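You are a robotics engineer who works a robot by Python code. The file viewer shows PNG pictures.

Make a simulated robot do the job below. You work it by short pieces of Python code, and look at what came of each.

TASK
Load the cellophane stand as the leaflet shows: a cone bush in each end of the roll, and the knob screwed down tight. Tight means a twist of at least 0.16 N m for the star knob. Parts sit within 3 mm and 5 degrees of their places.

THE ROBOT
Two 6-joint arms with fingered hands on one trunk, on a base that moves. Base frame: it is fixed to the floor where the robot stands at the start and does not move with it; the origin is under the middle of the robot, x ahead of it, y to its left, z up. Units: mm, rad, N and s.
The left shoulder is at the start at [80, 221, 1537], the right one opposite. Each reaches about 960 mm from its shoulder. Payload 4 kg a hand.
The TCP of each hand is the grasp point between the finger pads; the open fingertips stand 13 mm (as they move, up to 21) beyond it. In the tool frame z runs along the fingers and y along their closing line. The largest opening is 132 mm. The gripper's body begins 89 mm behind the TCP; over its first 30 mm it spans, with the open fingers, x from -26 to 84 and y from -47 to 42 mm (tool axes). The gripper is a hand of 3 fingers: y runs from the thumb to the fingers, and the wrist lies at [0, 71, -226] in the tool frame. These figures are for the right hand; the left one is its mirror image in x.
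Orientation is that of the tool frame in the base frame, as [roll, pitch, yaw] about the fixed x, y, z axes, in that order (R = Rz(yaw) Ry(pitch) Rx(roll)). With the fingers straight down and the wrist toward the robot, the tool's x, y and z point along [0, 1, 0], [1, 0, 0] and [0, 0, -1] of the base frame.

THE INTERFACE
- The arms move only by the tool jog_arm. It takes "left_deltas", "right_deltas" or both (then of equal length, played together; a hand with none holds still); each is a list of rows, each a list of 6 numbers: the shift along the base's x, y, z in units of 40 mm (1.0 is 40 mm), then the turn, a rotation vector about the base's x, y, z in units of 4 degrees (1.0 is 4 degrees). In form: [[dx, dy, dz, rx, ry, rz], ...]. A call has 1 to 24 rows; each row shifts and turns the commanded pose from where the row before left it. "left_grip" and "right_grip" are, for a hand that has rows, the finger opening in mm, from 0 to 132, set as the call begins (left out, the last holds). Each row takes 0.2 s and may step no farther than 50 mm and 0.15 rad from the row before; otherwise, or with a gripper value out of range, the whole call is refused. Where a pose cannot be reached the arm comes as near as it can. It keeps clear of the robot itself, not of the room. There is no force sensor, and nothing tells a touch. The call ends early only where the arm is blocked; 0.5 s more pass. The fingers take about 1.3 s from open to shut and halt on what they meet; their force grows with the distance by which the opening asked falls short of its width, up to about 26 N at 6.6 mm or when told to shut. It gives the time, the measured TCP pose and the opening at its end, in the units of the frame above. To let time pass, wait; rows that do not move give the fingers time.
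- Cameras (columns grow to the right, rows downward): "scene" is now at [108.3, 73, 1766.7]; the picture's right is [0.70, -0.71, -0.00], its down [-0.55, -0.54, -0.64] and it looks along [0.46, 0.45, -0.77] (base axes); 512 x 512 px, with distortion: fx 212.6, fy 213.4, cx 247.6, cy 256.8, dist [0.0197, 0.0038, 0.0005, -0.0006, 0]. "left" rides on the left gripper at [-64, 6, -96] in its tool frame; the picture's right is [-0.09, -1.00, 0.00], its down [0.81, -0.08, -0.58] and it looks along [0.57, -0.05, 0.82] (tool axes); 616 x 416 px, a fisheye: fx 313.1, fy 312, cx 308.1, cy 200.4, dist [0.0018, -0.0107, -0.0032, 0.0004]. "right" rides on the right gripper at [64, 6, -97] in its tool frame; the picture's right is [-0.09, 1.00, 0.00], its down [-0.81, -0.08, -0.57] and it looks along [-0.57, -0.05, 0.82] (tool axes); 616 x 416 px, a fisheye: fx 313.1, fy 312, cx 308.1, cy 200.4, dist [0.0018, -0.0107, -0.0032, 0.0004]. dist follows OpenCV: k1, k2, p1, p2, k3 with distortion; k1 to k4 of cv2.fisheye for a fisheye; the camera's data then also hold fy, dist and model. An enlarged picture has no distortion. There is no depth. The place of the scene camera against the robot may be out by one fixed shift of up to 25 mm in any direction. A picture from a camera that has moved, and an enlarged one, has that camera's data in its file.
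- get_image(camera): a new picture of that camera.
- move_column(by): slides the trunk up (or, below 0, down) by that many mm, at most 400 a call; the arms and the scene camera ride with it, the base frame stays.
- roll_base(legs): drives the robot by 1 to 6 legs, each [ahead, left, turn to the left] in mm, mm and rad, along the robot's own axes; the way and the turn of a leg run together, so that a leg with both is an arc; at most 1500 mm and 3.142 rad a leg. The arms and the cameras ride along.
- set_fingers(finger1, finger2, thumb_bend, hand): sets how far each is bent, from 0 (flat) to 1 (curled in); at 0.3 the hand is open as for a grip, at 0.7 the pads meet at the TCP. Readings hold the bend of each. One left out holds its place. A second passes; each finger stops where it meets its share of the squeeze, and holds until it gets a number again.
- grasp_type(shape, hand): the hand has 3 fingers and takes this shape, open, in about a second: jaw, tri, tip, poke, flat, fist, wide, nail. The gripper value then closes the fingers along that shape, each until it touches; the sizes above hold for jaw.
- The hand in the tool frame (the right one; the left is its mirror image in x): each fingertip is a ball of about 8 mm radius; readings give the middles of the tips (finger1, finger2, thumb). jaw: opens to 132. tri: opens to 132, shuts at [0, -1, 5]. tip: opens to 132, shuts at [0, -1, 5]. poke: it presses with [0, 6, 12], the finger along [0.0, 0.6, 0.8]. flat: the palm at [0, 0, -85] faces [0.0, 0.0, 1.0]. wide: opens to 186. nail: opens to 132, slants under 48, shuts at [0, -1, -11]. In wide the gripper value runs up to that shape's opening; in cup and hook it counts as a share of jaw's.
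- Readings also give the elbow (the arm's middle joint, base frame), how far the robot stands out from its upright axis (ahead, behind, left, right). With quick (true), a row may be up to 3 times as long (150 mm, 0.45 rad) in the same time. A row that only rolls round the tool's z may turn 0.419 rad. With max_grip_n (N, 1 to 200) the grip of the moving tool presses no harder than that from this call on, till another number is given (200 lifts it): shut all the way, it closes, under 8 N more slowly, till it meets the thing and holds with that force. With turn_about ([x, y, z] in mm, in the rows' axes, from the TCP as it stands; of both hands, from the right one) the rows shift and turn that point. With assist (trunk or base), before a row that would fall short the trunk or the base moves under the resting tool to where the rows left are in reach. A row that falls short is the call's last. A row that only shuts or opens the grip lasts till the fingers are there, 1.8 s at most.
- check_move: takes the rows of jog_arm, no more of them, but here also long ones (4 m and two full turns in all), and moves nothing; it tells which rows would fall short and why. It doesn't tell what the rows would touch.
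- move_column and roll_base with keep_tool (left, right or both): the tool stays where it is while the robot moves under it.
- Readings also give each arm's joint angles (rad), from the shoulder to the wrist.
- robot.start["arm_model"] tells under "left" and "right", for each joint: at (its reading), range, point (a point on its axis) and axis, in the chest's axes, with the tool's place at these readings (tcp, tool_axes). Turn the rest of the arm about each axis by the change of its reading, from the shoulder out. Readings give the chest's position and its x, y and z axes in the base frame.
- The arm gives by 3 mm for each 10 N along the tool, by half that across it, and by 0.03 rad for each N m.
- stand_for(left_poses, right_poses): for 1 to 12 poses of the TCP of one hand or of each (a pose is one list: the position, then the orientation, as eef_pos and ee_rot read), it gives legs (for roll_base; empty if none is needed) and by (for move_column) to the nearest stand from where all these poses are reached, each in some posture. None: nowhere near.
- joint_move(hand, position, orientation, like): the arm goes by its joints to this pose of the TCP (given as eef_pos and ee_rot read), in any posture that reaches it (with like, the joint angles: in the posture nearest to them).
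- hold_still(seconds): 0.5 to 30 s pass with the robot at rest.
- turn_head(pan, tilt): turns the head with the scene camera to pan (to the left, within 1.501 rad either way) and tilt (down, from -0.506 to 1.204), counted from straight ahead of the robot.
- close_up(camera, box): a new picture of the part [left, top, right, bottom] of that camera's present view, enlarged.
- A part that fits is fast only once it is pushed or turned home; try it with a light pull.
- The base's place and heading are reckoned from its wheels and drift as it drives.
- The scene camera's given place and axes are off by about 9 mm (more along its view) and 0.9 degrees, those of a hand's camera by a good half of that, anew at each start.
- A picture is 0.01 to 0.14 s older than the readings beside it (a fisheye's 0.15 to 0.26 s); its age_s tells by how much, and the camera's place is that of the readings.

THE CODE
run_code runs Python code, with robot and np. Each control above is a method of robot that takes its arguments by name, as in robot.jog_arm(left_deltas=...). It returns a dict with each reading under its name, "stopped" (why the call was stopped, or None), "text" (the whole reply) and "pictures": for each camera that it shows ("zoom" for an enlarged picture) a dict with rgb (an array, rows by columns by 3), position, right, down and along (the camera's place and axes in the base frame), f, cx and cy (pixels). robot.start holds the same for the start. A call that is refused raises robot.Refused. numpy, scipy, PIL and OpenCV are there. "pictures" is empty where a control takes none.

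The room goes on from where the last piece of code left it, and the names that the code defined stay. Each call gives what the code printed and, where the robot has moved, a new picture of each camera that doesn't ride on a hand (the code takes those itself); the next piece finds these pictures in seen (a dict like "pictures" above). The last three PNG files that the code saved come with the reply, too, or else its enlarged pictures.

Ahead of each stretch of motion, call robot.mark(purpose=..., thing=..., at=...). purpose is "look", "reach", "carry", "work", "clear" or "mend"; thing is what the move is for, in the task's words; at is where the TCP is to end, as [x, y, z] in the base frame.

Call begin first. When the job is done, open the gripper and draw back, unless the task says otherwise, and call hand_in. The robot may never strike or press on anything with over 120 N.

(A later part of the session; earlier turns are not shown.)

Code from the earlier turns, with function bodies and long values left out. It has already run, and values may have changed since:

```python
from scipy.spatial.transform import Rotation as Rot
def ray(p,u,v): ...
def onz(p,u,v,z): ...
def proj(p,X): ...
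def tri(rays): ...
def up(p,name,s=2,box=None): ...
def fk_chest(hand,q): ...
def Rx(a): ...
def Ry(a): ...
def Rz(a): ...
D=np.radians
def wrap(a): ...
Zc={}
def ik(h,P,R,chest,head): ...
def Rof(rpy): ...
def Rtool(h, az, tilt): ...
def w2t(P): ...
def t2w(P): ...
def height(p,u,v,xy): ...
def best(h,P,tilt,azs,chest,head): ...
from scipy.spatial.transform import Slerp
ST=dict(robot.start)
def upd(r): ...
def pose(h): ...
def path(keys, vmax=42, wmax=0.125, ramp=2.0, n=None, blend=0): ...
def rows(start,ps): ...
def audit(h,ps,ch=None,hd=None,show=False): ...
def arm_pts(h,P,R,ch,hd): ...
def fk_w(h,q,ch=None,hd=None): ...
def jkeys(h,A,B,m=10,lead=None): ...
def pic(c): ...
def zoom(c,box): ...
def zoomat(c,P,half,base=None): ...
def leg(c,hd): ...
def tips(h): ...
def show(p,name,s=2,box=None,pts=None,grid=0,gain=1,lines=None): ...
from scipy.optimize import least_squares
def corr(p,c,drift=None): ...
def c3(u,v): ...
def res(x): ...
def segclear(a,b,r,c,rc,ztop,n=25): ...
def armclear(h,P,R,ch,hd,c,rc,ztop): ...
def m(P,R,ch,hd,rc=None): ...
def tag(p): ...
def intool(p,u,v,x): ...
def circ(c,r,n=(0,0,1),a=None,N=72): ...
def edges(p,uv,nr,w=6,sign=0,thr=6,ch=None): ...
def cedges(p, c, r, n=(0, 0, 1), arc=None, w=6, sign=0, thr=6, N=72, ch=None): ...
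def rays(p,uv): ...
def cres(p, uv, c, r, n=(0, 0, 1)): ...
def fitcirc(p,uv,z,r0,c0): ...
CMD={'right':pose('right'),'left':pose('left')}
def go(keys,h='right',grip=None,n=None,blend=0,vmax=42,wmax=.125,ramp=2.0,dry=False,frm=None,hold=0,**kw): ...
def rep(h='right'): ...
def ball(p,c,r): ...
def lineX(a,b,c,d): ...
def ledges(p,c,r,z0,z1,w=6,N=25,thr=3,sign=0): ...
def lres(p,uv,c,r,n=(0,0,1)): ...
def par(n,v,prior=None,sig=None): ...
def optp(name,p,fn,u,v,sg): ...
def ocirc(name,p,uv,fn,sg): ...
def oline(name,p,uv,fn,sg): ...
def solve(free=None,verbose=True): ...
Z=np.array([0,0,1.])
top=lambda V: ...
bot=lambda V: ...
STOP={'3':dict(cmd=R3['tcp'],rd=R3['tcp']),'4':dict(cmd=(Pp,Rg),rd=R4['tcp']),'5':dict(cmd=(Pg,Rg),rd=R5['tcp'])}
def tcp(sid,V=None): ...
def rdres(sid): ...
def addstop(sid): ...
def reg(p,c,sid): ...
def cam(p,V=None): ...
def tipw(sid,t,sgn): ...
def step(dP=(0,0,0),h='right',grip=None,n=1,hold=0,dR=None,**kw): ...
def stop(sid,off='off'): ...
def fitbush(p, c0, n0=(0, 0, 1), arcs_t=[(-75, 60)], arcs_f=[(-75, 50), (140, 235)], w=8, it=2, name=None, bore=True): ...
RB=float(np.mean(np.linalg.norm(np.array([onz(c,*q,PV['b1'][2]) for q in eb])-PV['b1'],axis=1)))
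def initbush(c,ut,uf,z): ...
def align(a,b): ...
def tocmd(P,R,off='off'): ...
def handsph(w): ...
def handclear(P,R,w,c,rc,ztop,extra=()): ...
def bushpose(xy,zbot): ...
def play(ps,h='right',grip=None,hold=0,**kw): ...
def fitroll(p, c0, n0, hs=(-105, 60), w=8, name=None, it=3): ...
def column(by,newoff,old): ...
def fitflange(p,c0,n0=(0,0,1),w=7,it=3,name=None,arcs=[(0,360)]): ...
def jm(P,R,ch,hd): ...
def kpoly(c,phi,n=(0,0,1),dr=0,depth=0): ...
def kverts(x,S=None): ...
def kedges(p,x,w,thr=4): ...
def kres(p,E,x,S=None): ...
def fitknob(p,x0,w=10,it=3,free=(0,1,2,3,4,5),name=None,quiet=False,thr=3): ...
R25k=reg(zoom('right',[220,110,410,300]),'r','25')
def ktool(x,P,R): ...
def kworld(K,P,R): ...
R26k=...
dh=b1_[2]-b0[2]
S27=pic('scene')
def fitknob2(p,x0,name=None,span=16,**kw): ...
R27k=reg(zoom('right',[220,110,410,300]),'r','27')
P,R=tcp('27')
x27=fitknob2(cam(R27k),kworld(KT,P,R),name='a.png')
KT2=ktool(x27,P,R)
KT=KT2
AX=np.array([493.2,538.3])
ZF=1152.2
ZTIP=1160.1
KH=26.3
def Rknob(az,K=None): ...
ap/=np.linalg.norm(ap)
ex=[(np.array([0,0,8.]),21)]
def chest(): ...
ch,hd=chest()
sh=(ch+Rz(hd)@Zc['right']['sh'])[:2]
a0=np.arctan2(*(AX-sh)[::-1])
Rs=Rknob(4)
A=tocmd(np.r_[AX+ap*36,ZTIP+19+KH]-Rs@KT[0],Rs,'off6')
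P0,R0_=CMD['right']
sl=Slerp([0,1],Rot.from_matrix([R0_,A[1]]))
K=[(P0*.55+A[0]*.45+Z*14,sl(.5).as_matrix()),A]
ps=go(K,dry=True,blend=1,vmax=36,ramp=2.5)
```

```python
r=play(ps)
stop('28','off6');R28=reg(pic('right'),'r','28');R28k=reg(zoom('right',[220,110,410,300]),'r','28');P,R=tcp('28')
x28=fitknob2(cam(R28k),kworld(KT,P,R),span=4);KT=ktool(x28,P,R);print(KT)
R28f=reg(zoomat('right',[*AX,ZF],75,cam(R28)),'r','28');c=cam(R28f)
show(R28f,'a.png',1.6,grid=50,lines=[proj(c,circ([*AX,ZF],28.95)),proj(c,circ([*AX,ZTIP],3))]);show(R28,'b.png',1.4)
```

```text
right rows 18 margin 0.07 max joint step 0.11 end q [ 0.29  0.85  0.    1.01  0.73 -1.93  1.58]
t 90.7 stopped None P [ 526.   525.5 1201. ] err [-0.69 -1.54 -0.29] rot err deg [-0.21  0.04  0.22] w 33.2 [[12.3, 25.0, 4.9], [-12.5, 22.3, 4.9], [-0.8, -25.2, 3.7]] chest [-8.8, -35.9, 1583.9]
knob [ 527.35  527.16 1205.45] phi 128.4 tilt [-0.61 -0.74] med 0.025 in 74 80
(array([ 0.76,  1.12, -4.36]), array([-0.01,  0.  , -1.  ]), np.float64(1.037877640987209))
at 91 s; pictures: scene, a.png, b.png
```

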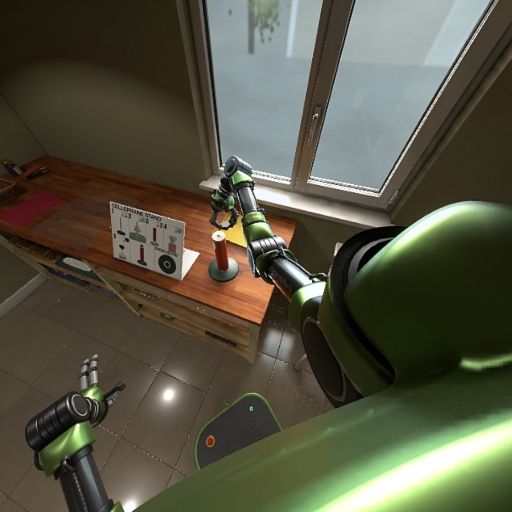

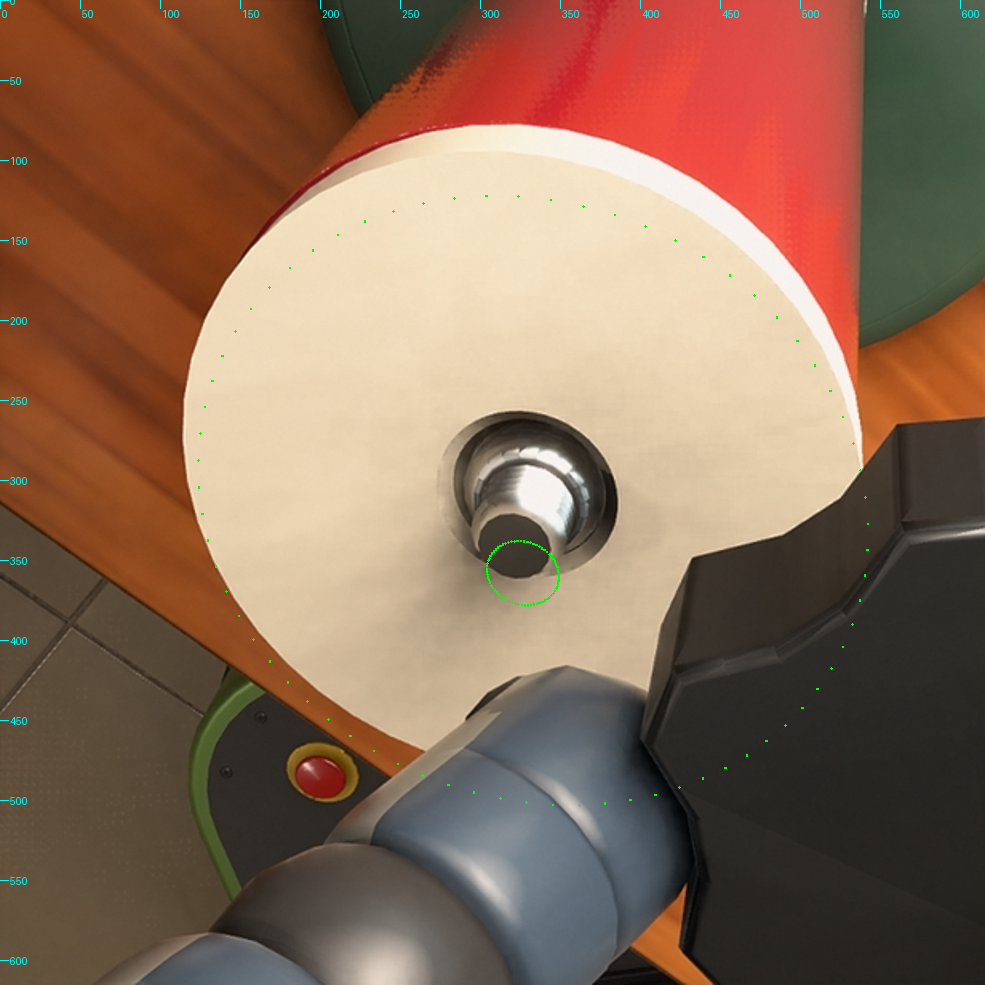

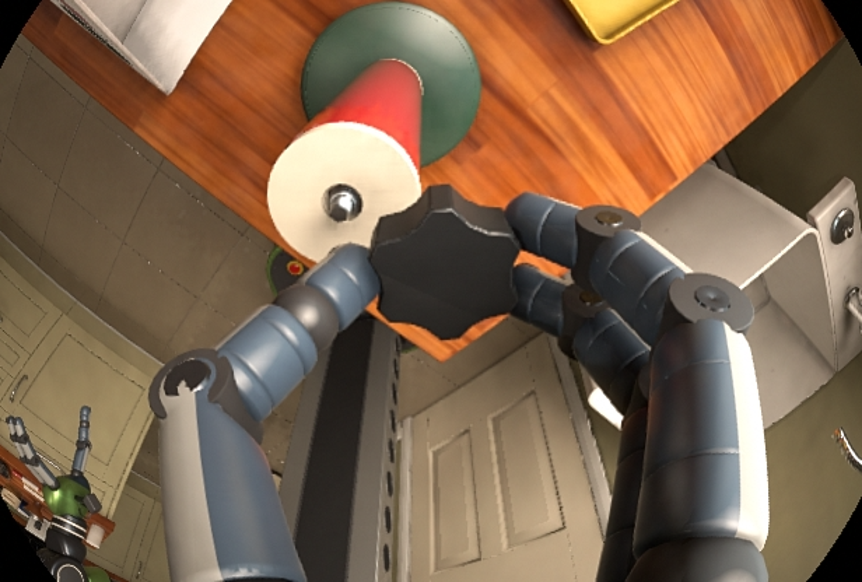

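```python
c=cam(R28f);c0=onz(c,329,305,ZF)
for k in range(2):
    ef=cedges(c,c0,28.95,arc=[(55,185)],w=8-4*k,sign=-1,ch=2,thr=3,N=144);ef2=cedges(c,c0,28.95,arc=[(-70,15)],w=6-2*k,sign=1,ch=2,thr=1.5,N=144)
    eb=cedges(c,c0,RB,arc=[(-130,30)],w=4,sign=1,ch=2,thr=3,N=72);el=cedges(c,c0-Z*8,28.95,arc=[(-50,20)],w=6-2*k,sign=-1,ch=2,thr=3,N=144)
    E=np.vstack([ef,ef2]);s=least_squares(lambda x:np.r_[cres(c,E,x,28.95),cres(c,eb,x,RB)],c0,loss='cauchy',f_scale=.08);c0=s.x
print('flange',c0,np.median(np.abs(s.fun)),len(ef),len(ef2),len(eb),'lower rim res',np.median(cres(c,el,c0-Z*8,28.95)))
t0=onz(c,321.5,341,c0[2]+7.8);et=cedges(c,t0,3.0,arc=[(0,360)],w=4,sign=1,thr=3,N=36);tc,tr,_=fitcirc(c,et,t0[2],3,t0);print('tip',tc,tr,'tip - flange',tc-c0)
show(R28f,'a.png',1.5,lines=[ef,ef2,eb,el,et])
for p_,sid in((R25k,'25'),(R26k,'26'),(R27k,'27'),(R28k,'28')):
    P_,R_=tcp(sid);x=fitknob(cam(p_),kworld(KT,P_,R_),w=5,quiet=True);K_=ktool(x,P_,R_);print(sid,K_[0],np.degrees(K_[1][:2]),'boss end',K_[0]-K_[1]*KH)
x28=fitknob(cam(R28k),x28,w=4,name='b.png')
```

```text
flange [ 494.4   541.65 1152.52] 0.0344287566654683 51 30 32 lower rim res -0.02069042440123544
tip [ 494.03  540.81 1160.32] 2.970790353201994 tip - flange [-0.36 -0.84  7.8 ]
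25 [ 0.82  1.53 -4.28] [0.45 0.98] boss end [ 0.61  1.08 22.02]
26 [ 0.82  1.55 -4.33] [0.37 0.97] boss end [ 0.65  1.1  21.97]
27 [ 0.83  1.22 -4.27] [0.42 0.58] boss end [ 0.64  0.95 22.03]
28 [ 0.77  1.18 -4.31] [-0.33  0.39] boss end [ 0.92  1.   21.99]
knob [ 527.42  527.14 1205.38] phi 128.3 tilt [-0.21 -0.57] med 0.023 in 74 80
at 91 s; pictures: a.png, b.png
```

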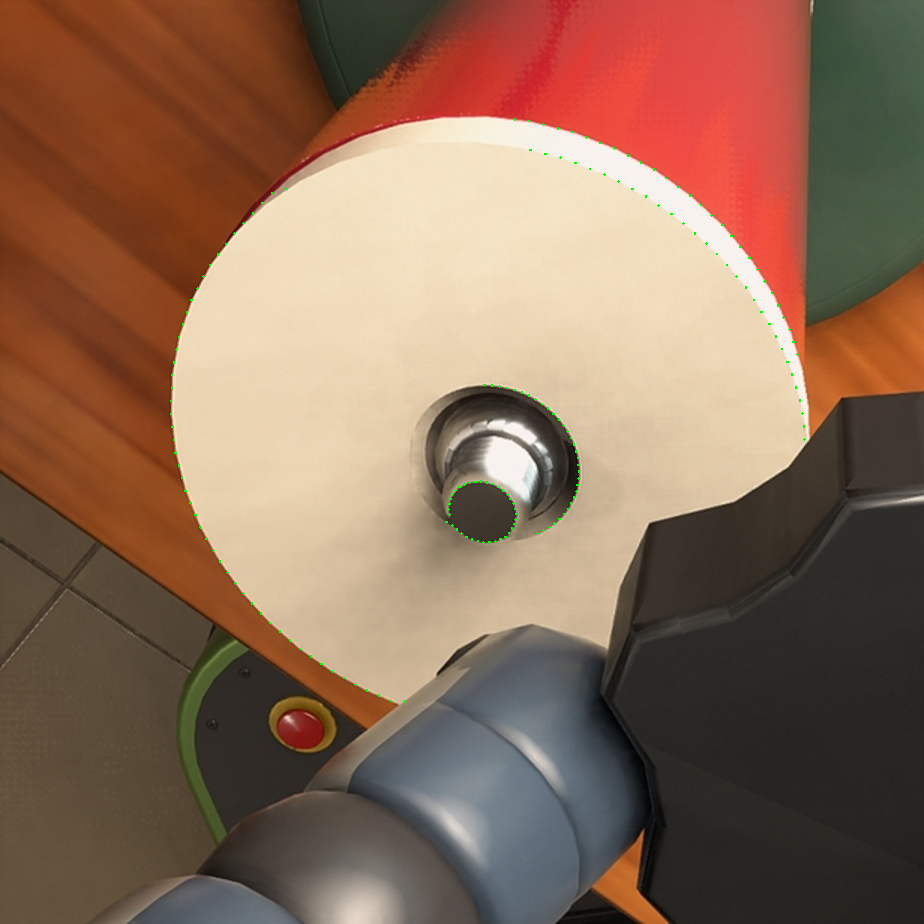

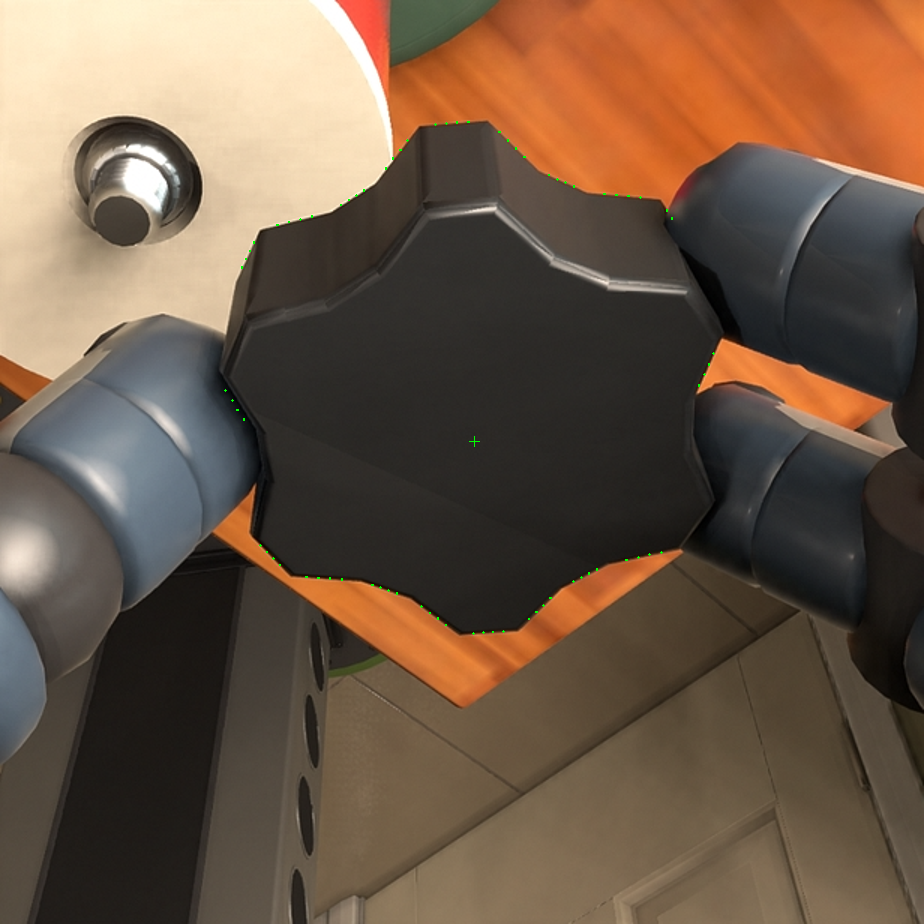

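```python
TIP=tc.copy();FLC=c0.copy();AX=TIP[:2].copy()
KT=(np.array([.8,1.2,-4.3]),np.array([D(.2),D(.5),-1.]),KT[2]);BE=KT[0]-KT[1]*KH
def kpose(az,zb,K=None):
    # command that puts the boss end on the spindle axis at height zb
    K=K or KT;R=Rknob(az,K);return tocmd(np.r_[AX,zb]-R@(K[0]-K[1]*KH),R,'off6')
def fitfl(c,c0,name=None,w=7):
    for k in range(3):
        ef=cedges(c,c0,28.95,arc=[(-125,-62),(62,125)],w=w,sign=-1,ch=2,thr=3,N=144);el=cedges(c,c0-Z*8,28.95,arc=[(-50,50)],w=w,sign=-1,ch=2,thr=3,N=144)
        s=least_squares(lambda x:np.r_[cres(c,ef,x,28.95),cres(c,el,x-Z*8,28.95)],c0,loss='cauchy',f_scale=.3 if k==0 else .08);c0=s.x;w=max(3,w/2)
    ok=np.abs(s.fun)<.2;return c0,np.vstack([ef,el])[ok],len(ok)
LOG=[]
def look(sid,x0=None,name='a.png',span=8,free=(0,1,2,3,4,5)):
    stop(sid,'off6');p=reg(zoom('right',[195,70,435,310]),'r',sid);c=cam(p);P,R=tcp(sid)
    fl,E,n=fitfl(c,FLC.copy())
    x=fitknob2(c,kworld(KT,P,R) if x0 is None else x0,span=span,quiet=True,free=free);EK=kedges(c,x,3,3);ok=np.abs(kres(c,EK,x))<.2
    K=ktool(x,P,R);gap=x[2]-fl[2]-KH
    print(sid,'gap %.2f'%gap,'knob',x[:3],'phi %.1f'%np.degrees(x[3]),'tilt',np.degrees(x[4:]),'| flange',fl,'| knob-flange',(x[:2]-fl[:2]),'| in tool',K[0],'%.1f'%np.degrees(K[2]),'fit',int(ok.sum()),len(E))
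    if name: show(p,name,1.4,lines=[E,EK[ok,2:]])
    LOG.append(dict(sid=sid,p=p,x=x,fl=fl,gap=gap,K=K));return LOG[-1]
A=kpose(6,TIP[2]+6);B=kpose(8,TIP[2]-2.5)
ps=path([CMD['right'],(A[0]+Z*6,A[1]),A],vmax=16,ramp=1.5,blend=.3)+path([A,B],vmax=2.2,ramp=.8)
r=play(ps);L=look('29')
```

```text
right rows 10 margin 0.08 max joint step 0.02 end q [ 0.23  0.83  0.    0.98  0.72 -1.91  1.53]
t 93.2 stopped None P [ 492.5  537.9 1180.1] err [-0.82 -2.68  0.07] rot err deg [-0.3   0.25 -0.06] w 33.2 [[12.3, 25.0, 4.9], [-12.5, 22.3, 4.9], [-0.8, -25.2, 3.7]] chest [-8.7, -35.7, 1583.9]
Traceback (most recent call last):
  File "code61", line 23, in <module>
    r=play(ps);L=look('29')
                 ~~~~^^^^^^
  File "code61", line 16, in look
    x=fitknob2(c,kworld(KT,P,R) if x0 is None else x0,span=span,quiet=True,free=free);EK=kedges(c,x,3,3);ok=np.abs(kres(c,EK,x))<.2
  File "code56", line 14, in fitknob2
    return fitknob(p,bst[1],w=3,it=1,name=name,**kw)
                     ~~~^^^
TypeError: 'NoneType' object is not subscriptable
at 93 s; pictures: scene, 192_zoom.png
```

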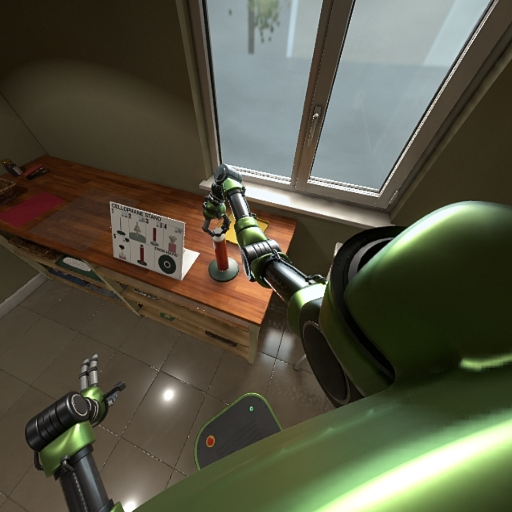

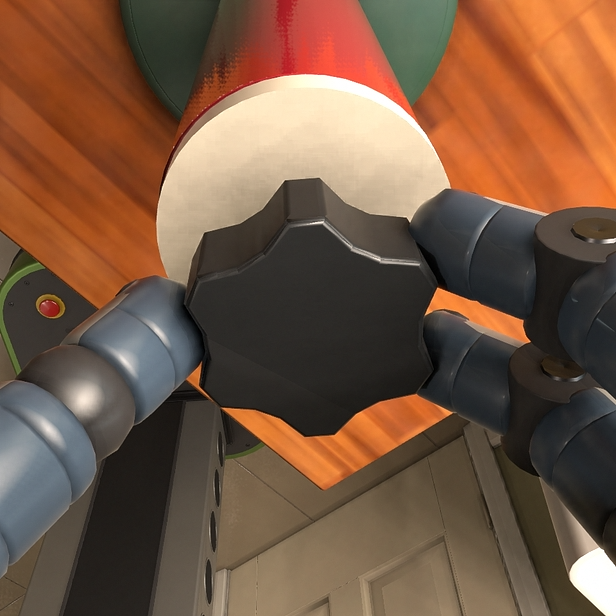

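```python
def fitknob2(p,x0,name=None,span=16,quiet=False,**kw):
    bst=None
    for d in np.arange(-span,span+.1,4.):
        x=np.array(x0,float);x[3]+=D(d)
        try: x=fitknob(p,x,w=8,it=3,quiet=True,**kw)
        except ValueError: continue
        E=kedges(p,x,3,3);sc=(np.abs(kres(p,E,x))<.1).sum()
        if bst is None or sc>bst[0]: bst=(sc,x)
    return fitknob(p,bst[1],w=3,it=1,name=name,quiet=quiet,**kw)
L=look('29',span=4)
print('flange vs before',L['fl']-FLC,'knob vs tip',L['x'][:2]-AX)
Z29s=reg(zoomat('scene',[*AX,1170],43,cam(S27)),'s','29');show(Z29s,'b.png',5,(160,160,360,360))
```

```text
29 gap 6.17 knob [ 494.08  540.78 1183.9 ] phi 131.9 tilt [ 0.35 -0.19] | flange [ 494.36  541.94 1151.43] | knob-flange [-0.28 -1.17] | in tool [ 0.78  1.26 -4.07] 58.9 fit 70 66
flange vs before [-0.03  0.29 -1.1 ] knob vs tip [ 0.05 -0.03]
at 93 s; pictures: a.png, b.png
```

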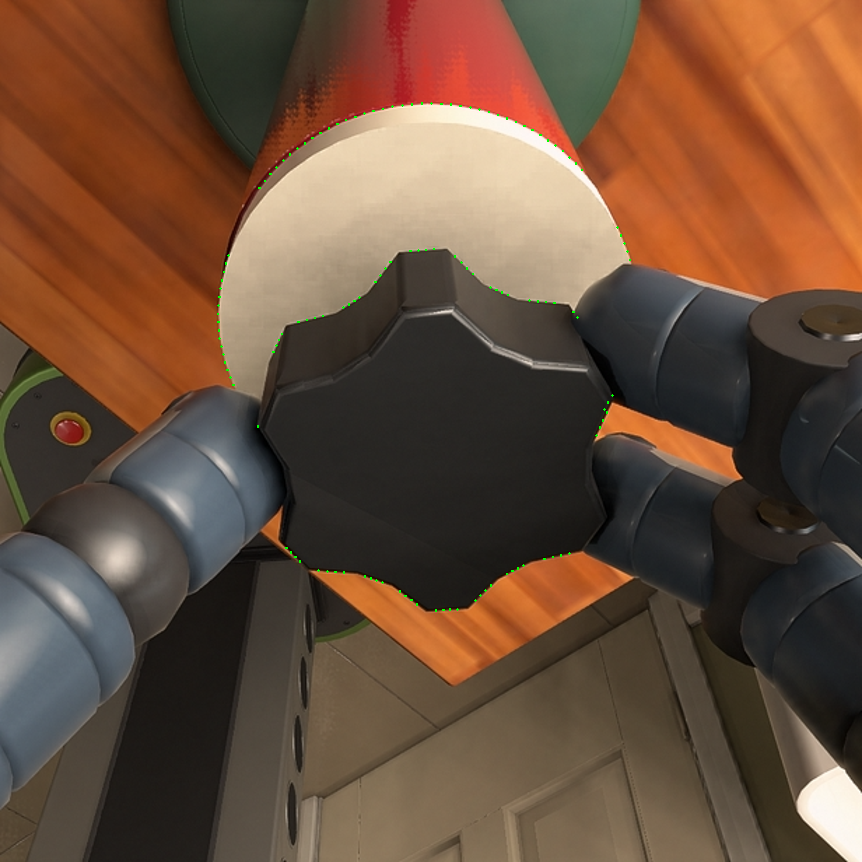

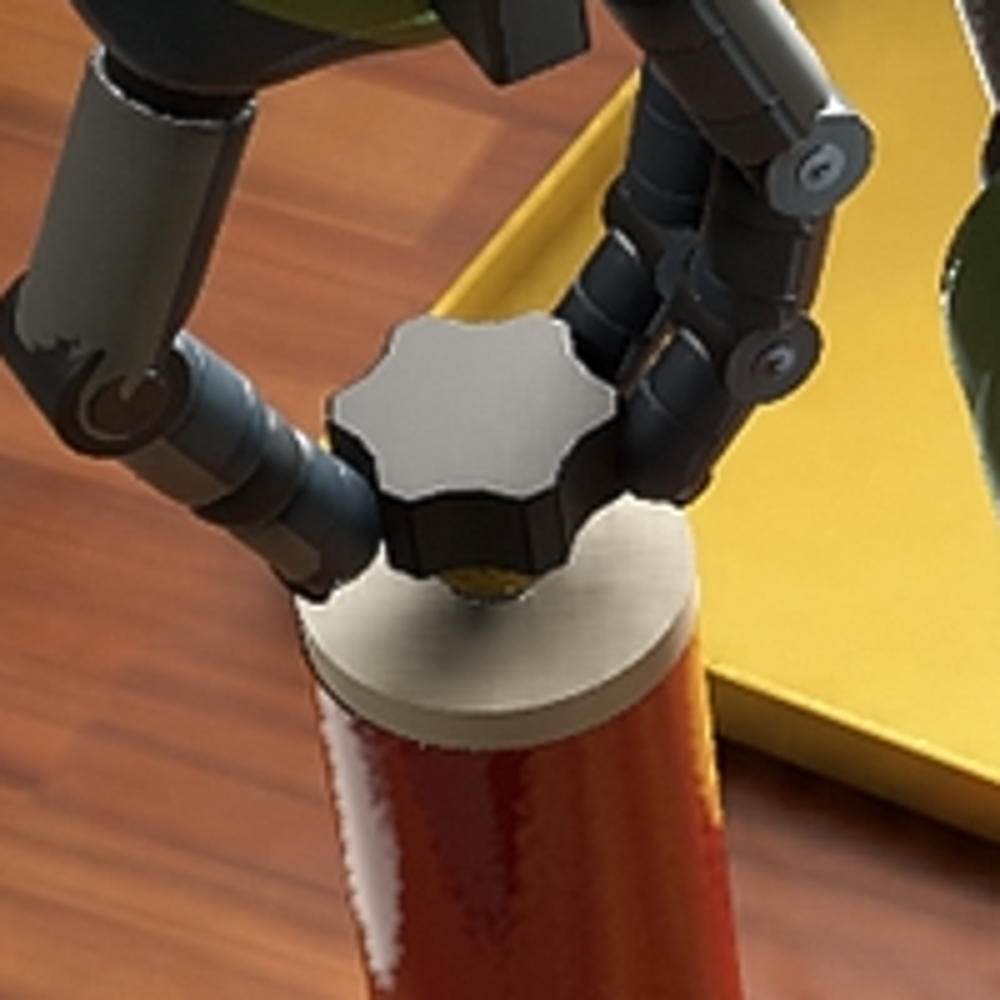

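```python
robot.mark(purpose='work',thing='star knob: start it on the thread and screw it down',at=[493.3,540.5,1174])
r=step((0,0,-2.2),n=2);L=look('30',span=4)
```

```text
t 93.7 stopped None P [ 492.4  537.8 1180. ] err [-0.92 -2.78  2.17] rot err deg [-0.26  0.18  0.11] w 33.2 [[12.3, 25.0, 4.9], [-12.5, 22.3, 4.9], [-0.8, -25.2, 3.7]] chest [-8.7, -36.1, 1584.0]
30 gap 5.51 knob [ 493.91  540.78 1181.91] phi 132.3 tilt [-1.04 -0.98] | flange [ 494.17  541.84 1150.1 ] | knob-flange [-0.26 -1.06] | in tool [ 0.73  1.09 -4.29] 59.3 fit 70 64
at 94 s; pictures: scene, a.png
```

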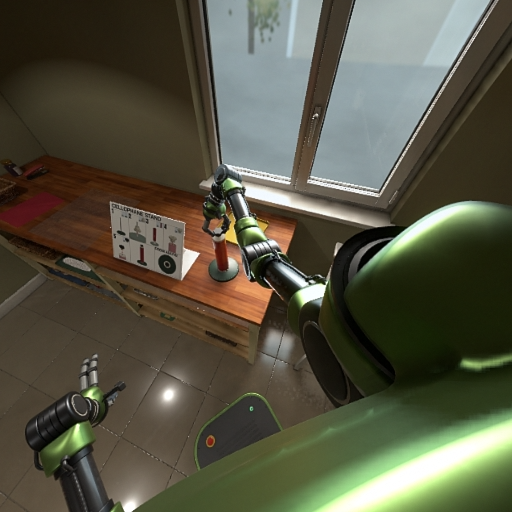

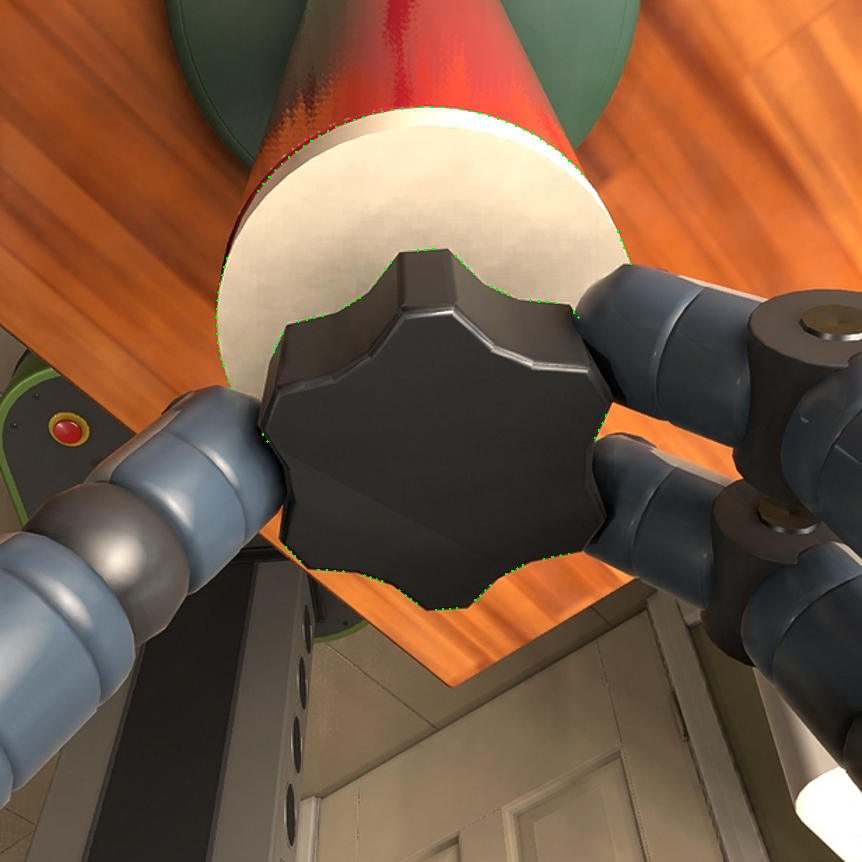

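```python
zb=TIP[2]-4.7
def prof(n,ramp=1.5):
    w=np.array([min(1,(i+.75)/(ramp+.25),(n-i-.25)/(ramp+.25)) for i in range(n)]);return np.cumsum(w)/w.sum()
ps=[kpose(8-85*t,zb-.3*t) for t in prof(12)]
r=play(ps);L=look('31',span=8)
```

```text
right rows 12 margin 0.10 max joint step 0.14 end q [ 0.15  0.59  0.    1.41  0.16 -1.32  2.9 ]
t 96.6 stopped None P [ 493.   539.6 1180.4] err [-1.13 -2.69  2.87] rot err deg [0.32 0.3  0.09] w 33.8 [[12.3, 25.0, 4.9], [-12.5, 22.3, 4.9], [-0.8, -25.2, 3.7]] chest [-10.4, -36.8, 1584.5]
31 gap 5.25 knob [ 494.23  541.27 1181.99] phi 47.1 tilt [-0.06  0.3 ] | flange [ 494.67  541.54 1150.44] | knob-flange [-0.44 -0.27] | in tool [ 0.9   0.71 -4.67] 59.2 fit 80 61
at 97 s; pictures: scene, a.png
```

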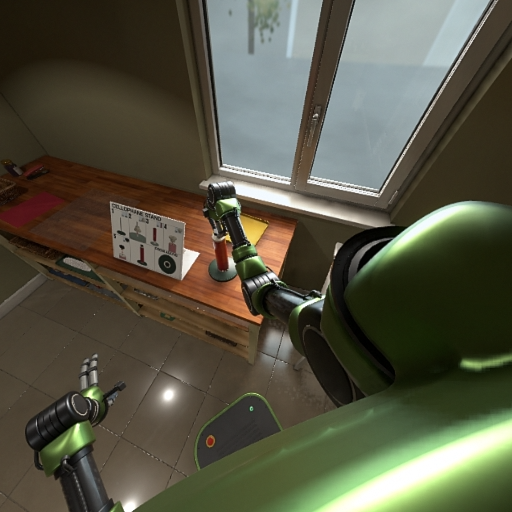

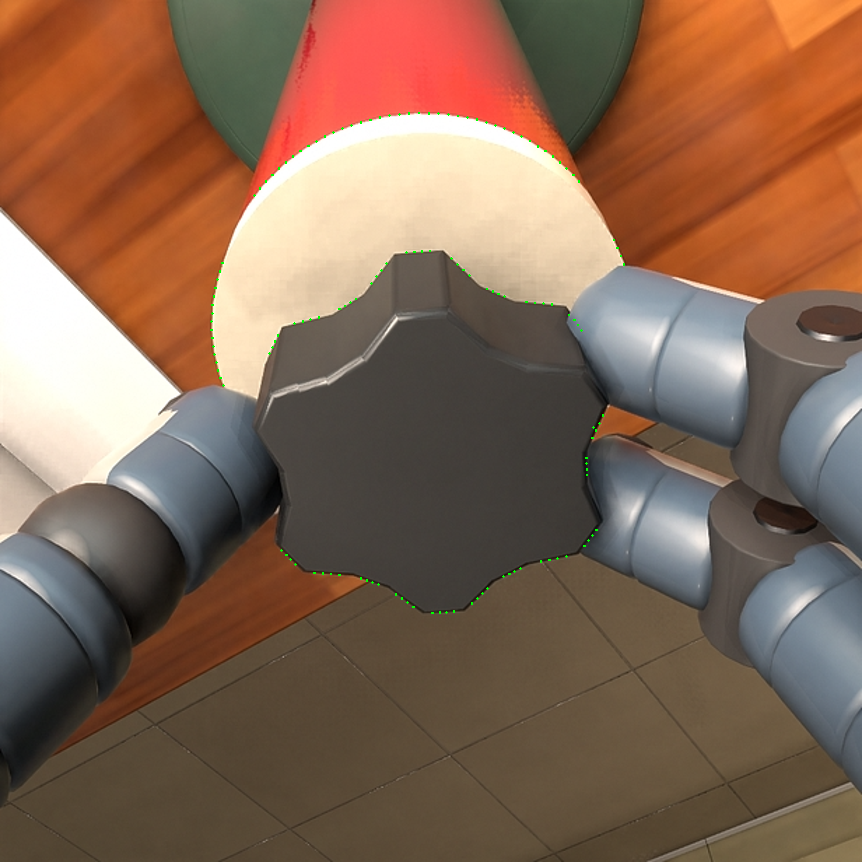

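```python
AZ=-77.;KPHI=L['x'][3];KTOP=FLC[2]+KH+5.3
def y0of(az,phi): return 2.85-1.65*np.cos(6*(phi-a0-D(az)))
def spose(az,ktop,y0,x0=.5):
    R=Rtool('right',a0+D(az),0);return tocmd(np.r_[AX,ktop]-R@[x0,y0,-3.6],R,'off6')
def playq(ps,grip=None,pre=0,hold=0,**kw):
    h='right';rw=[[0.]*6]*pre+rows(CMD[h],ps)+[[0.]*6]*hold
    ck=robot.check_move(right_deltas=rw)['text']
    if 'every row is in reach' not in ck: print('NOT MOVED',ck);raise RuntimeError('reach')
    if grip is not None: kw['right_grip']=grip
    r=upd(robot.jog_arm(right_deltas=rw,**kw));CMD[h]=ps[-1];rep(h)
    if r['stopped']: raise RuntimeError(r['stopped'])
    return r
def windback(az1):
    global AZ,Y0
    Y0=y0of(az1,KPHI);P0,R0_=CMD['right'];E=spose(az1,KTOP,Y0)
    # first row: open and unload; then plain rolls about the tool's axis; last row centres
    Rm=spose(AZ,KTOP,Y0)[1];M=(np.r_[(P0[:2]+E[0][:2])/2,E[0][2]],Rm)
    tot=az1-AZ-4
    ps=[(np.r_[P0[:2],E[0][2]],Rm),M]+[(M[0],Rm@Rz(-D(tot*t))) for t in prof(5,1.)]+[E]
    playq(ps,grip=52);AZ=az1
def stroke(az1,force=12,push=1.,adv=.3,n=12):
    global AZ
    ps=[spose(AZ+(az1-AZ)*t,KTOP-push*min(1,(i+1)/2)-adv*t,Y0) for i,t in enumerate(prof(n))]
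    playq(ps,grip=0,pre=1,max_grip_n=force);AZ=az1
def xguess(dphi=0): return np.r_[AX,KTOP,KPHI+D(dphi),0,0]
windback(11.);L=look('32',xguess(),span=4,name='a.png')
```

```text
t 99.6 stopped None P [ 489.   538.2 1181.9] err [-1.18 -3.4   1.16] rot err deg [-0.   -0.05 -0.14] w 51.6 [[12.2, 33.9, 4.7], [-11.8, 34.1, 4.8], [-0.4, -35.5, 4.8]] chest [-9.1, -35.4, 1584.2]
32 gap 5.09 knob [ 494.22  540.52 1182.95] phi 47.1 tilt [ 0.39 -0.17] | flange [ 494.08  541.45 1151.56] | knob-flange [ 0.14 -0.93] | in tool [ 0.26  4.74 -2.43] -28.9 fit 90 73
at 100 s; pictures: scene, a.png
```

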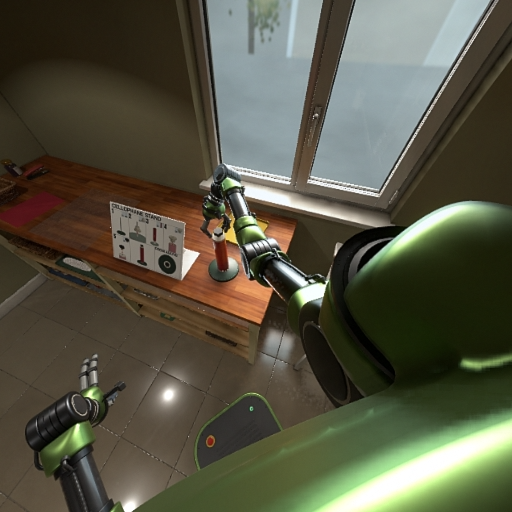

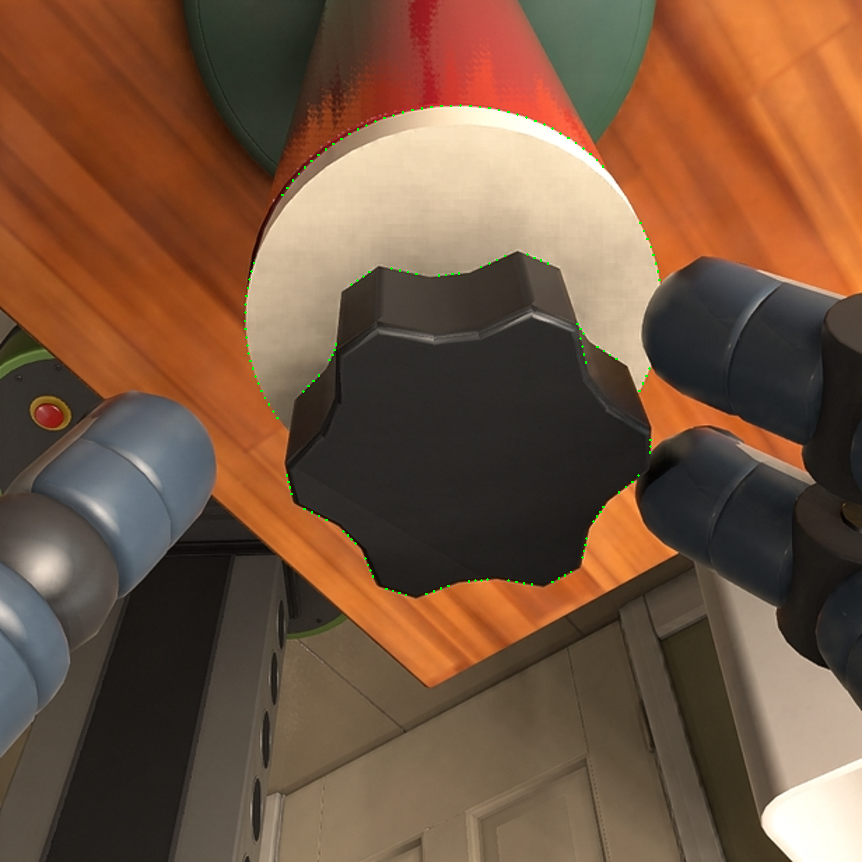

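```python
KTOP=L['x'][2]
stroke(-78.);L=look('33',xguess(-89),span=8,name='a.png');KPHI=L['x'][3];KTOP-=.3
windback(11.5);L=look('34',xguess(),span=4,name=None);KTOP=L['x'][2];KPHI=L['x'][3]
stroke(-78.);L=look('35',xguess(-89.5),span=8,name='b.png');KPHI=L['x'][3];KTOP-=.3
```

```text
t 103.7 stopped None P [ 493.6  543.2 1179.6] err [-1.59 -2.27  1.33] rot err deg [-0.06  0.05  0.23] w 34.7 [[11.5, 26.4, 5.9], [-12.1, 25.4, 4.9], [-0.8, -23.7, 2.7]] chest [-8.2, -36.4, 1584.8]
33 gap 4.88 knob [ 494.21  541.92 1182.46] phi -42.1 tilt [-0.12  0.04] | flange [ 494.62  542.4  1151.28] | knob-flange [-0.41 -0.47] | in tool [ 0.42  3.36 -4.41] -29.0 fit 83 59
t 106.6 stopped None P [ 492.5  539.8 1178.7] err [-0.85 -0.99 -0.57] rot err deg [-0.1   0.28  0.05] w 52.1 [[11.8, 34.2, 5.2], [-12.1, 33.4, 5.7], [-0.2, -33.5, 3.5]] chest [-7.7, -36.3, 1584.8]
34 gap 4.72 knob [ 494.21  540.61 1183.24] phi -41.0 tilt [0.29 0.16] | flange [ 494.25  541.4  1152.22] | knob-flange [-0.03 -0.8 ] | in tool [ 0.34  1.44 -4.19] -117.5 fit 86 88
t 110.4 stopped None P [ 493.   541.1 1178.7] err [-1.45 -1.19  0.14] rot err deg [0.32 0.14 0.11] w 34.4 [[12.6, 24.9, 5.5], [-11.9, 24.3, 5.0], [-0.7, -26.3, 3.4]] chest [-8.4, -36.0, 1584.8]
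35 gap 4.56 knob [ 494.53  541.23 1182.35] phi -129.5 tilt [0.09 0.17] | flange [ 494.84  541.52 1151.5 ] | knob-flange [-0.3  -0.29] | in tool [ 0.89  0.7  -4.01] -116.4 fit 82 66
at 110 s; pictures: scene, a.png, b.png
```

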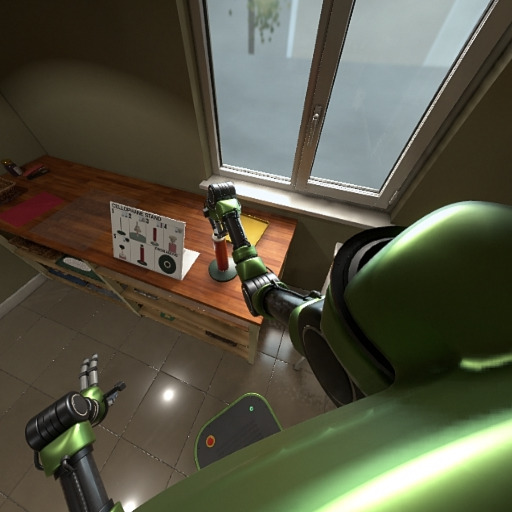

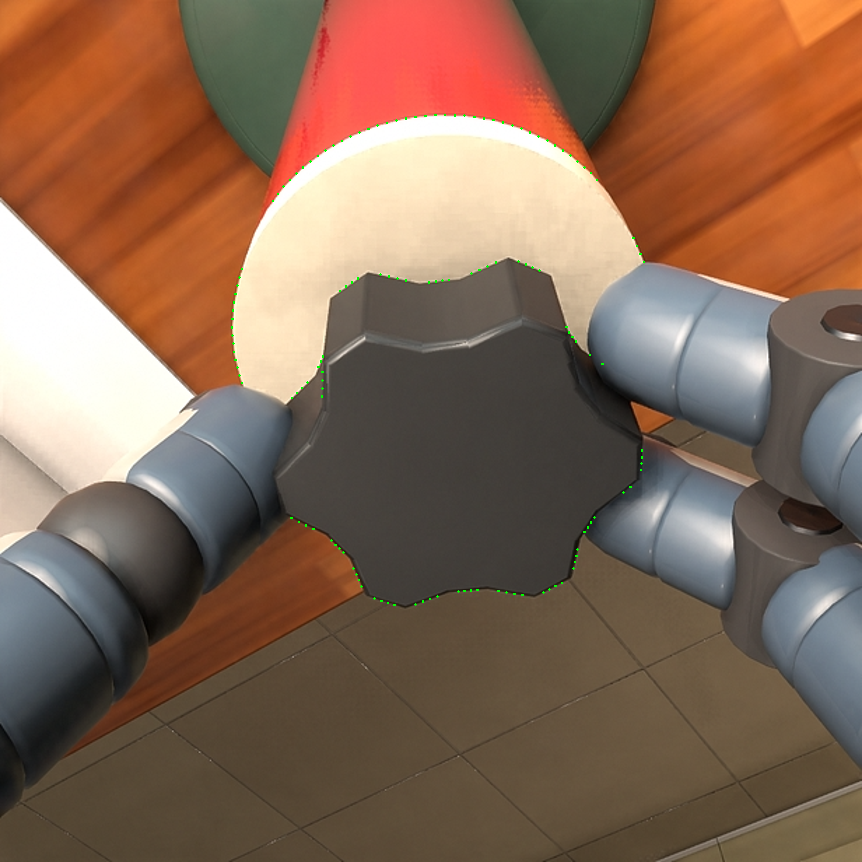

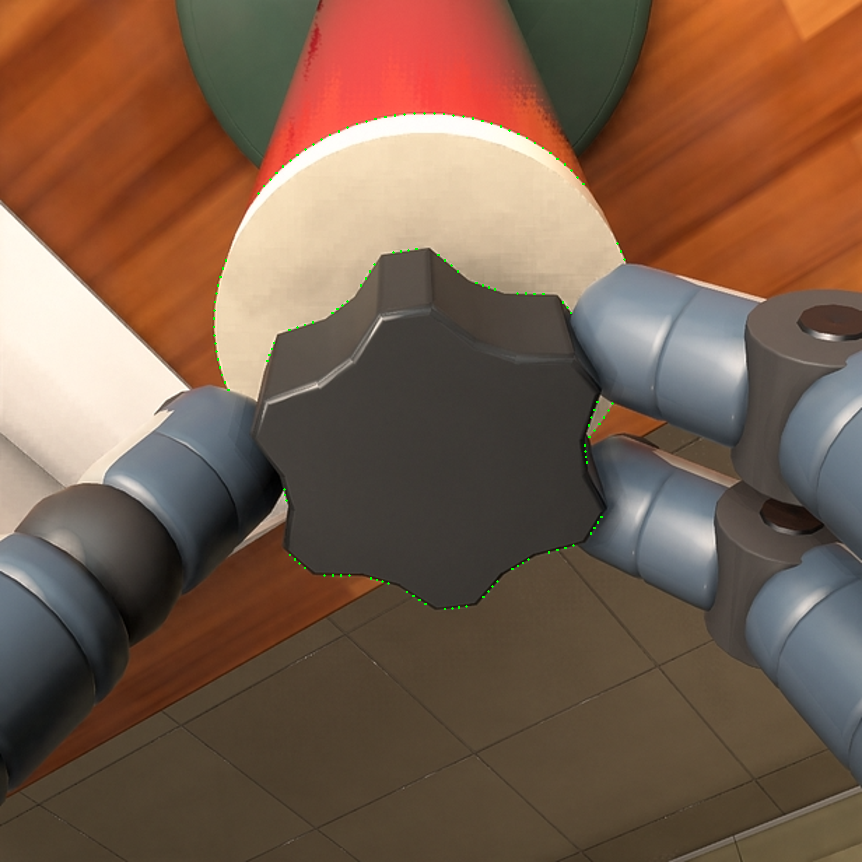

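```python
def y0of(az,phi): return 2.3-1.35*np.cos(6*(phi-a0-D(az)))
NS=[36]
def lk(*a,**k):
    NS[0]+=1;return look(str(NS[0]),*a,**k)
def cycle(az0=12.,az1=-78.,force=12,push=.3):
    global KTOP,KPHI,L
    windback(az0);L=lk(xguess(),span=4,name=None);KTOP=L['x'][2];KPHI=L['x'][3];p0=KPHI
    if np.linalg.norm(L['x'][:2]-AX)>1.5: print('off axis');return False
    stroke(az1,force=force,push=push);L=lk(xguess(az1-az0),span=8,name='a.png');KPHI=L['x'][3];KTOP-=.3
    turned=np.degrees(KPHI-p0);print('   turned %.1f gap %.2f'%(turned,L['gap']))
    return abs(turned-(az1-az0))<4
import io,contextlib
for i in range(5):
    buf=io.StringIO()
    with contextlib.redirect_stdout(buf): ok=cycle()
    print('\n'.join(l for l in buf.getvalue().splitlines() if not l.startswith('t ')))
    if not ok or L['gap']<1.2: break
print(ST['time_s'])
```

```text
37 gap 4.52 knob [ 493.79  540.84 1182.82] phi -128.6 tilt [ 0.11 -0.28] | flange [ 493.8  541.8 1152. ] | knob-flange [-0.   -0.96] | in tool [ 0.47  3.32 -3.48] -205.6 fit 89 74
38 gap 4.29 knob [ 494.25  541.8  1182.23] phi -218.9 tilt [-0.06 -0.27] | flange [ 494.61  542.3  1151.65] | knob-flange [-0.36 -0.49] | in tool [ 0.49  2.54 -3.61] -205.8 fit 80 59
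   turned -90.2 gap 4.29
39 gap 4.13 knob [ 493.86  540.85 1181.64] phi -218.6 tilt [ 0.01 -0.14] | flange [ 493.96  541.83 1151.21] | knob-flange [-0.1  -0.98] | in tool [ 0.5   0.9  -2.72] -295.6 fit 88 87
40 gap 4.02 knob [ 494.11  540.72 1181.1 ] phi -308.8 tilt [-0.13 -0.25] | flange [ 494.55  541.22 1150.78] | knob-flange [-0.45 -0.5 ] | in tool [ 0.59  1.15 -3.65] -295.7 fit 82 65
   turned -90.2 gap 4.02
41 gap 3.85 knob [ 493.52  540.19 1181.41] phi -307.7 tilt [ 0.22 -0.09] | flange [ 493.47  541.1  1151.26] | knob-flange [ 0.05 -0.91] | in tool [-0.23  3.16 -3.67] -384.6 fit 89 73
42 gap 3.56 knob [ 493.85  541.83 1181.22] phi -398.9 tilt [-0.08 -0.34] | flange [ 494.27  542.34 1151.37] | knob-flange [-0.42 -0.51] | in tool [ 0.09  2.56 -4.01] -385.9 fit 82 59
   turned -91.3 gap 3.56
43 gap 3.49 knob [ 493.29  539.66 1180.52] phi -396.7 tilt [0.23 0.1 ] | flange [ 493.24  540.52 1150.74] | knob-flange [ 0.05 -0.86] | in tool [-0.79  0.61 -3.01] -473.6 fit 85 85
44 gap 3.37 knob [ 494.05  540.37 1180.38] phi -488.7 tilt [ 0.01 -0.22] | flange [ 494.42  540.9  1150.72] | knob-flange [-0.37 -0.52] | in tool [ 0.62  1.49 -4.06] -475.7 fit 82 65
   turned -92.1 gap 3.37
45 gap 3.26 knob [ 493.25  540.69 1180.17] phi -488.0 tilt [0.33 0.01] | flange [ 493.16  541.48 1150.61] | knob-flange [ 0.09 -0.79] | in tool [ 0.2   2.78 -3.54] -564.9 fit 89 74
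46 gap 2.92 knob [ 494.39  541.87 1179.94] phi -578.9 tilt [-0.13 -0.28] | flange [ 494.83  542.34 1150.73] | knob-flange [-0.44 -0.47] | in tool [ 0.61  2.4  -3.97] -565.8 fit 79 60
   turned -90.9 gap 2.92
144.3
at 144 s; pictures: scene, a.png
```

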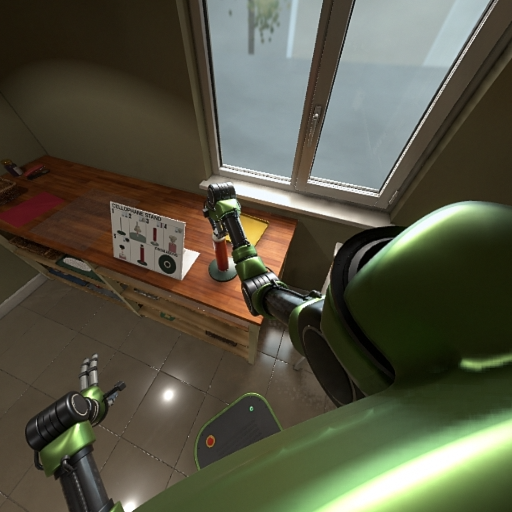

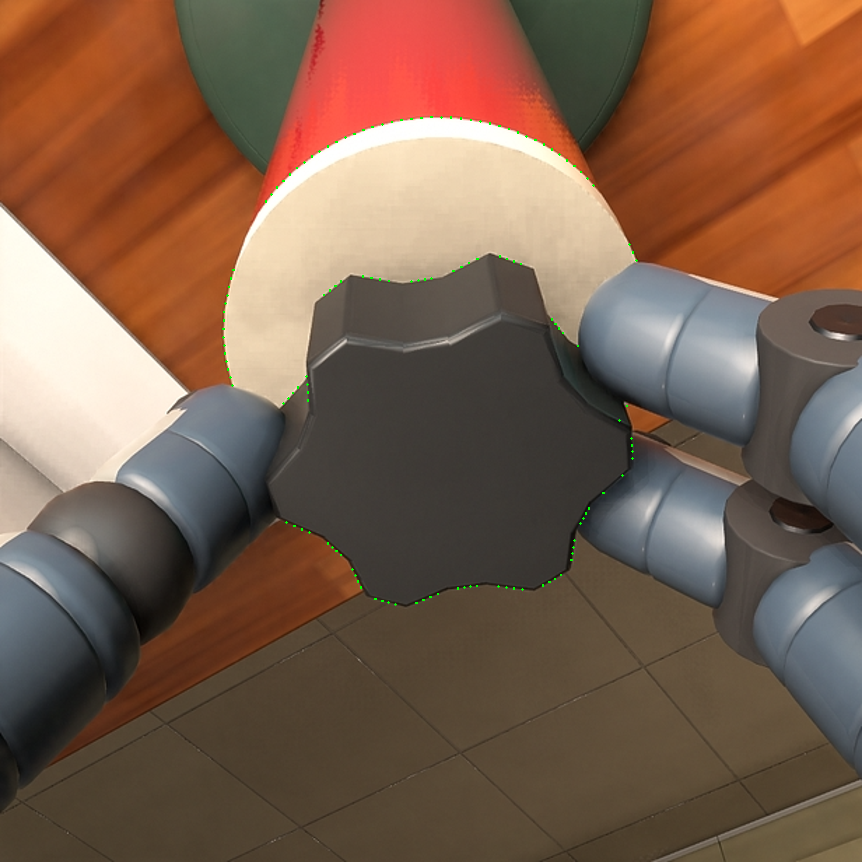

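```python
for i in range(5):
    buf=io.StringIO()
    with contextlib.redirect_stdout(buf): ok=cycle()
    print('\n'.join(l for l in buf.getvalue().splitlines() if not l.startswith('t ')))
    if not ok or L['gap']<1.3: break
sid=str(NS[0]);RA=reg(pic('right'),'r',sid);c=cam(RA)
Bc=np.r_[AX,914.]
RAp=reg(zoom('right',[215,0,405,130]),'r',sid);show(RAp,'b.png',1.6)
ZAs=reg(zoomat('scene',[*AX,1060],43,cam(S27)),'s',sid);show(ZAs,'c.png',2)
```

```text
47 gap 2.94 knob [ 493.92  540.31 1180.11] phi -578.8 tilt [ 0.35 -0.04] | flange [ 493.83  541.2  1150.87] | knob-flange [ 0.09 -0.89] | in tool [-0.02  1.08 -3.84] -655.7 fit 88 86
48 gap 2.75 knob [ 493.47  540.95 1179.61] phi -669.8 tilt [ 0.23 -0.42] | flange [ 493.73  541.53 1150.55] | knob-flange [-0.26 -0.58] | in tool [-0.08  1.07 -3.7 ] -656.7 fit 81 63
   turned -91.0 gap 2.75
49 gap 2.63 knob [ 493.31  540.37 1179.71] phi -669.2 tilt [ 0.13 -0.03] | flange [ 493.29  541.2  1150.77] | knob-flange [ 0.02 -0.84] | in tool [-0.1   2.96 -3.5 ] -746.1 fit 89 75
50 gap 2.41 knob [ 493.75  542.01 1179.13] phi -759.8 tilt [ 0.05 -0.03] | flange [ 494.05  542.44 1150.42] | knob-flange [-0.3  -0.42] | in tool [-0.05  2.47 -3.62] -746.8 fit 81 58
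   turned -90.6 gap 2.41
51 gap 2.24 knob [ 493.25  539.96 1178.76] phi -759.1 tilt [0.11 0.01] | flange [ 493.31  540.82 1150.22] | knob-flange [-0.06 -0.86] | in tool [-0.51  0.46 -2.95] -836.0 fit 88 88
52 gap 2.01 knob [ 493.3   541.09 1177.87] phi -850.8 tilt [ 0.57 -0.3 ] | flange [ 493.45  541.56 1149.56] | knob-flange [-0.15 -0.47] | in tool [-0.27  0.92 -3.31] -837.8 fit 81 60
   turned -91.7 gap 2.01
53 gap 1.95 knob [ 493.17  540.22 1177.92] phi -849.9 tilt [0.12 0.18] | flange [ 493.15  540.99 1149.68] | knob-flange [ 0.03 -0.77] | in tool [-0.27  2.91 -3.06] -926.8 fit 88 74
54 gap 1.93 knob [ 493.65  541.83 1177.51] phi -941.0 tilt [-0.07  0.28] | flange [ 493.9   542.17 1149.28] | knob-flange [-0.25 -0.34] | in tool [-0.1   2.71 -3.78] -927.9 fit 80 57
   turned -91.1 gap 1.93
55 gap 1.65 knob [ 493.44  540.06 1177.46] phi -940.9 tilt [ 0.34 -0.02] | flange [ 493.39  540.85 1149.51] | knob-flange [ 0.05 -0.79] | in tool [-0.37  0.58 -3.44] -1017.9 fit 85 84
56 gap 1.42 knob [ 493.13  541.   1176.73] phi -1031.2 tilt [ 0.5  -0.37] | flange [ 493.35  541.49 1149.02] | knob-flange [-0.22 -0.49] | in tool [-0.42  1.   -3.47] -1018.1 fit 81 59
   turned -90.2 gap 1.42
at 178 s; pictures: scene, a.png, b.png, c.png
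```

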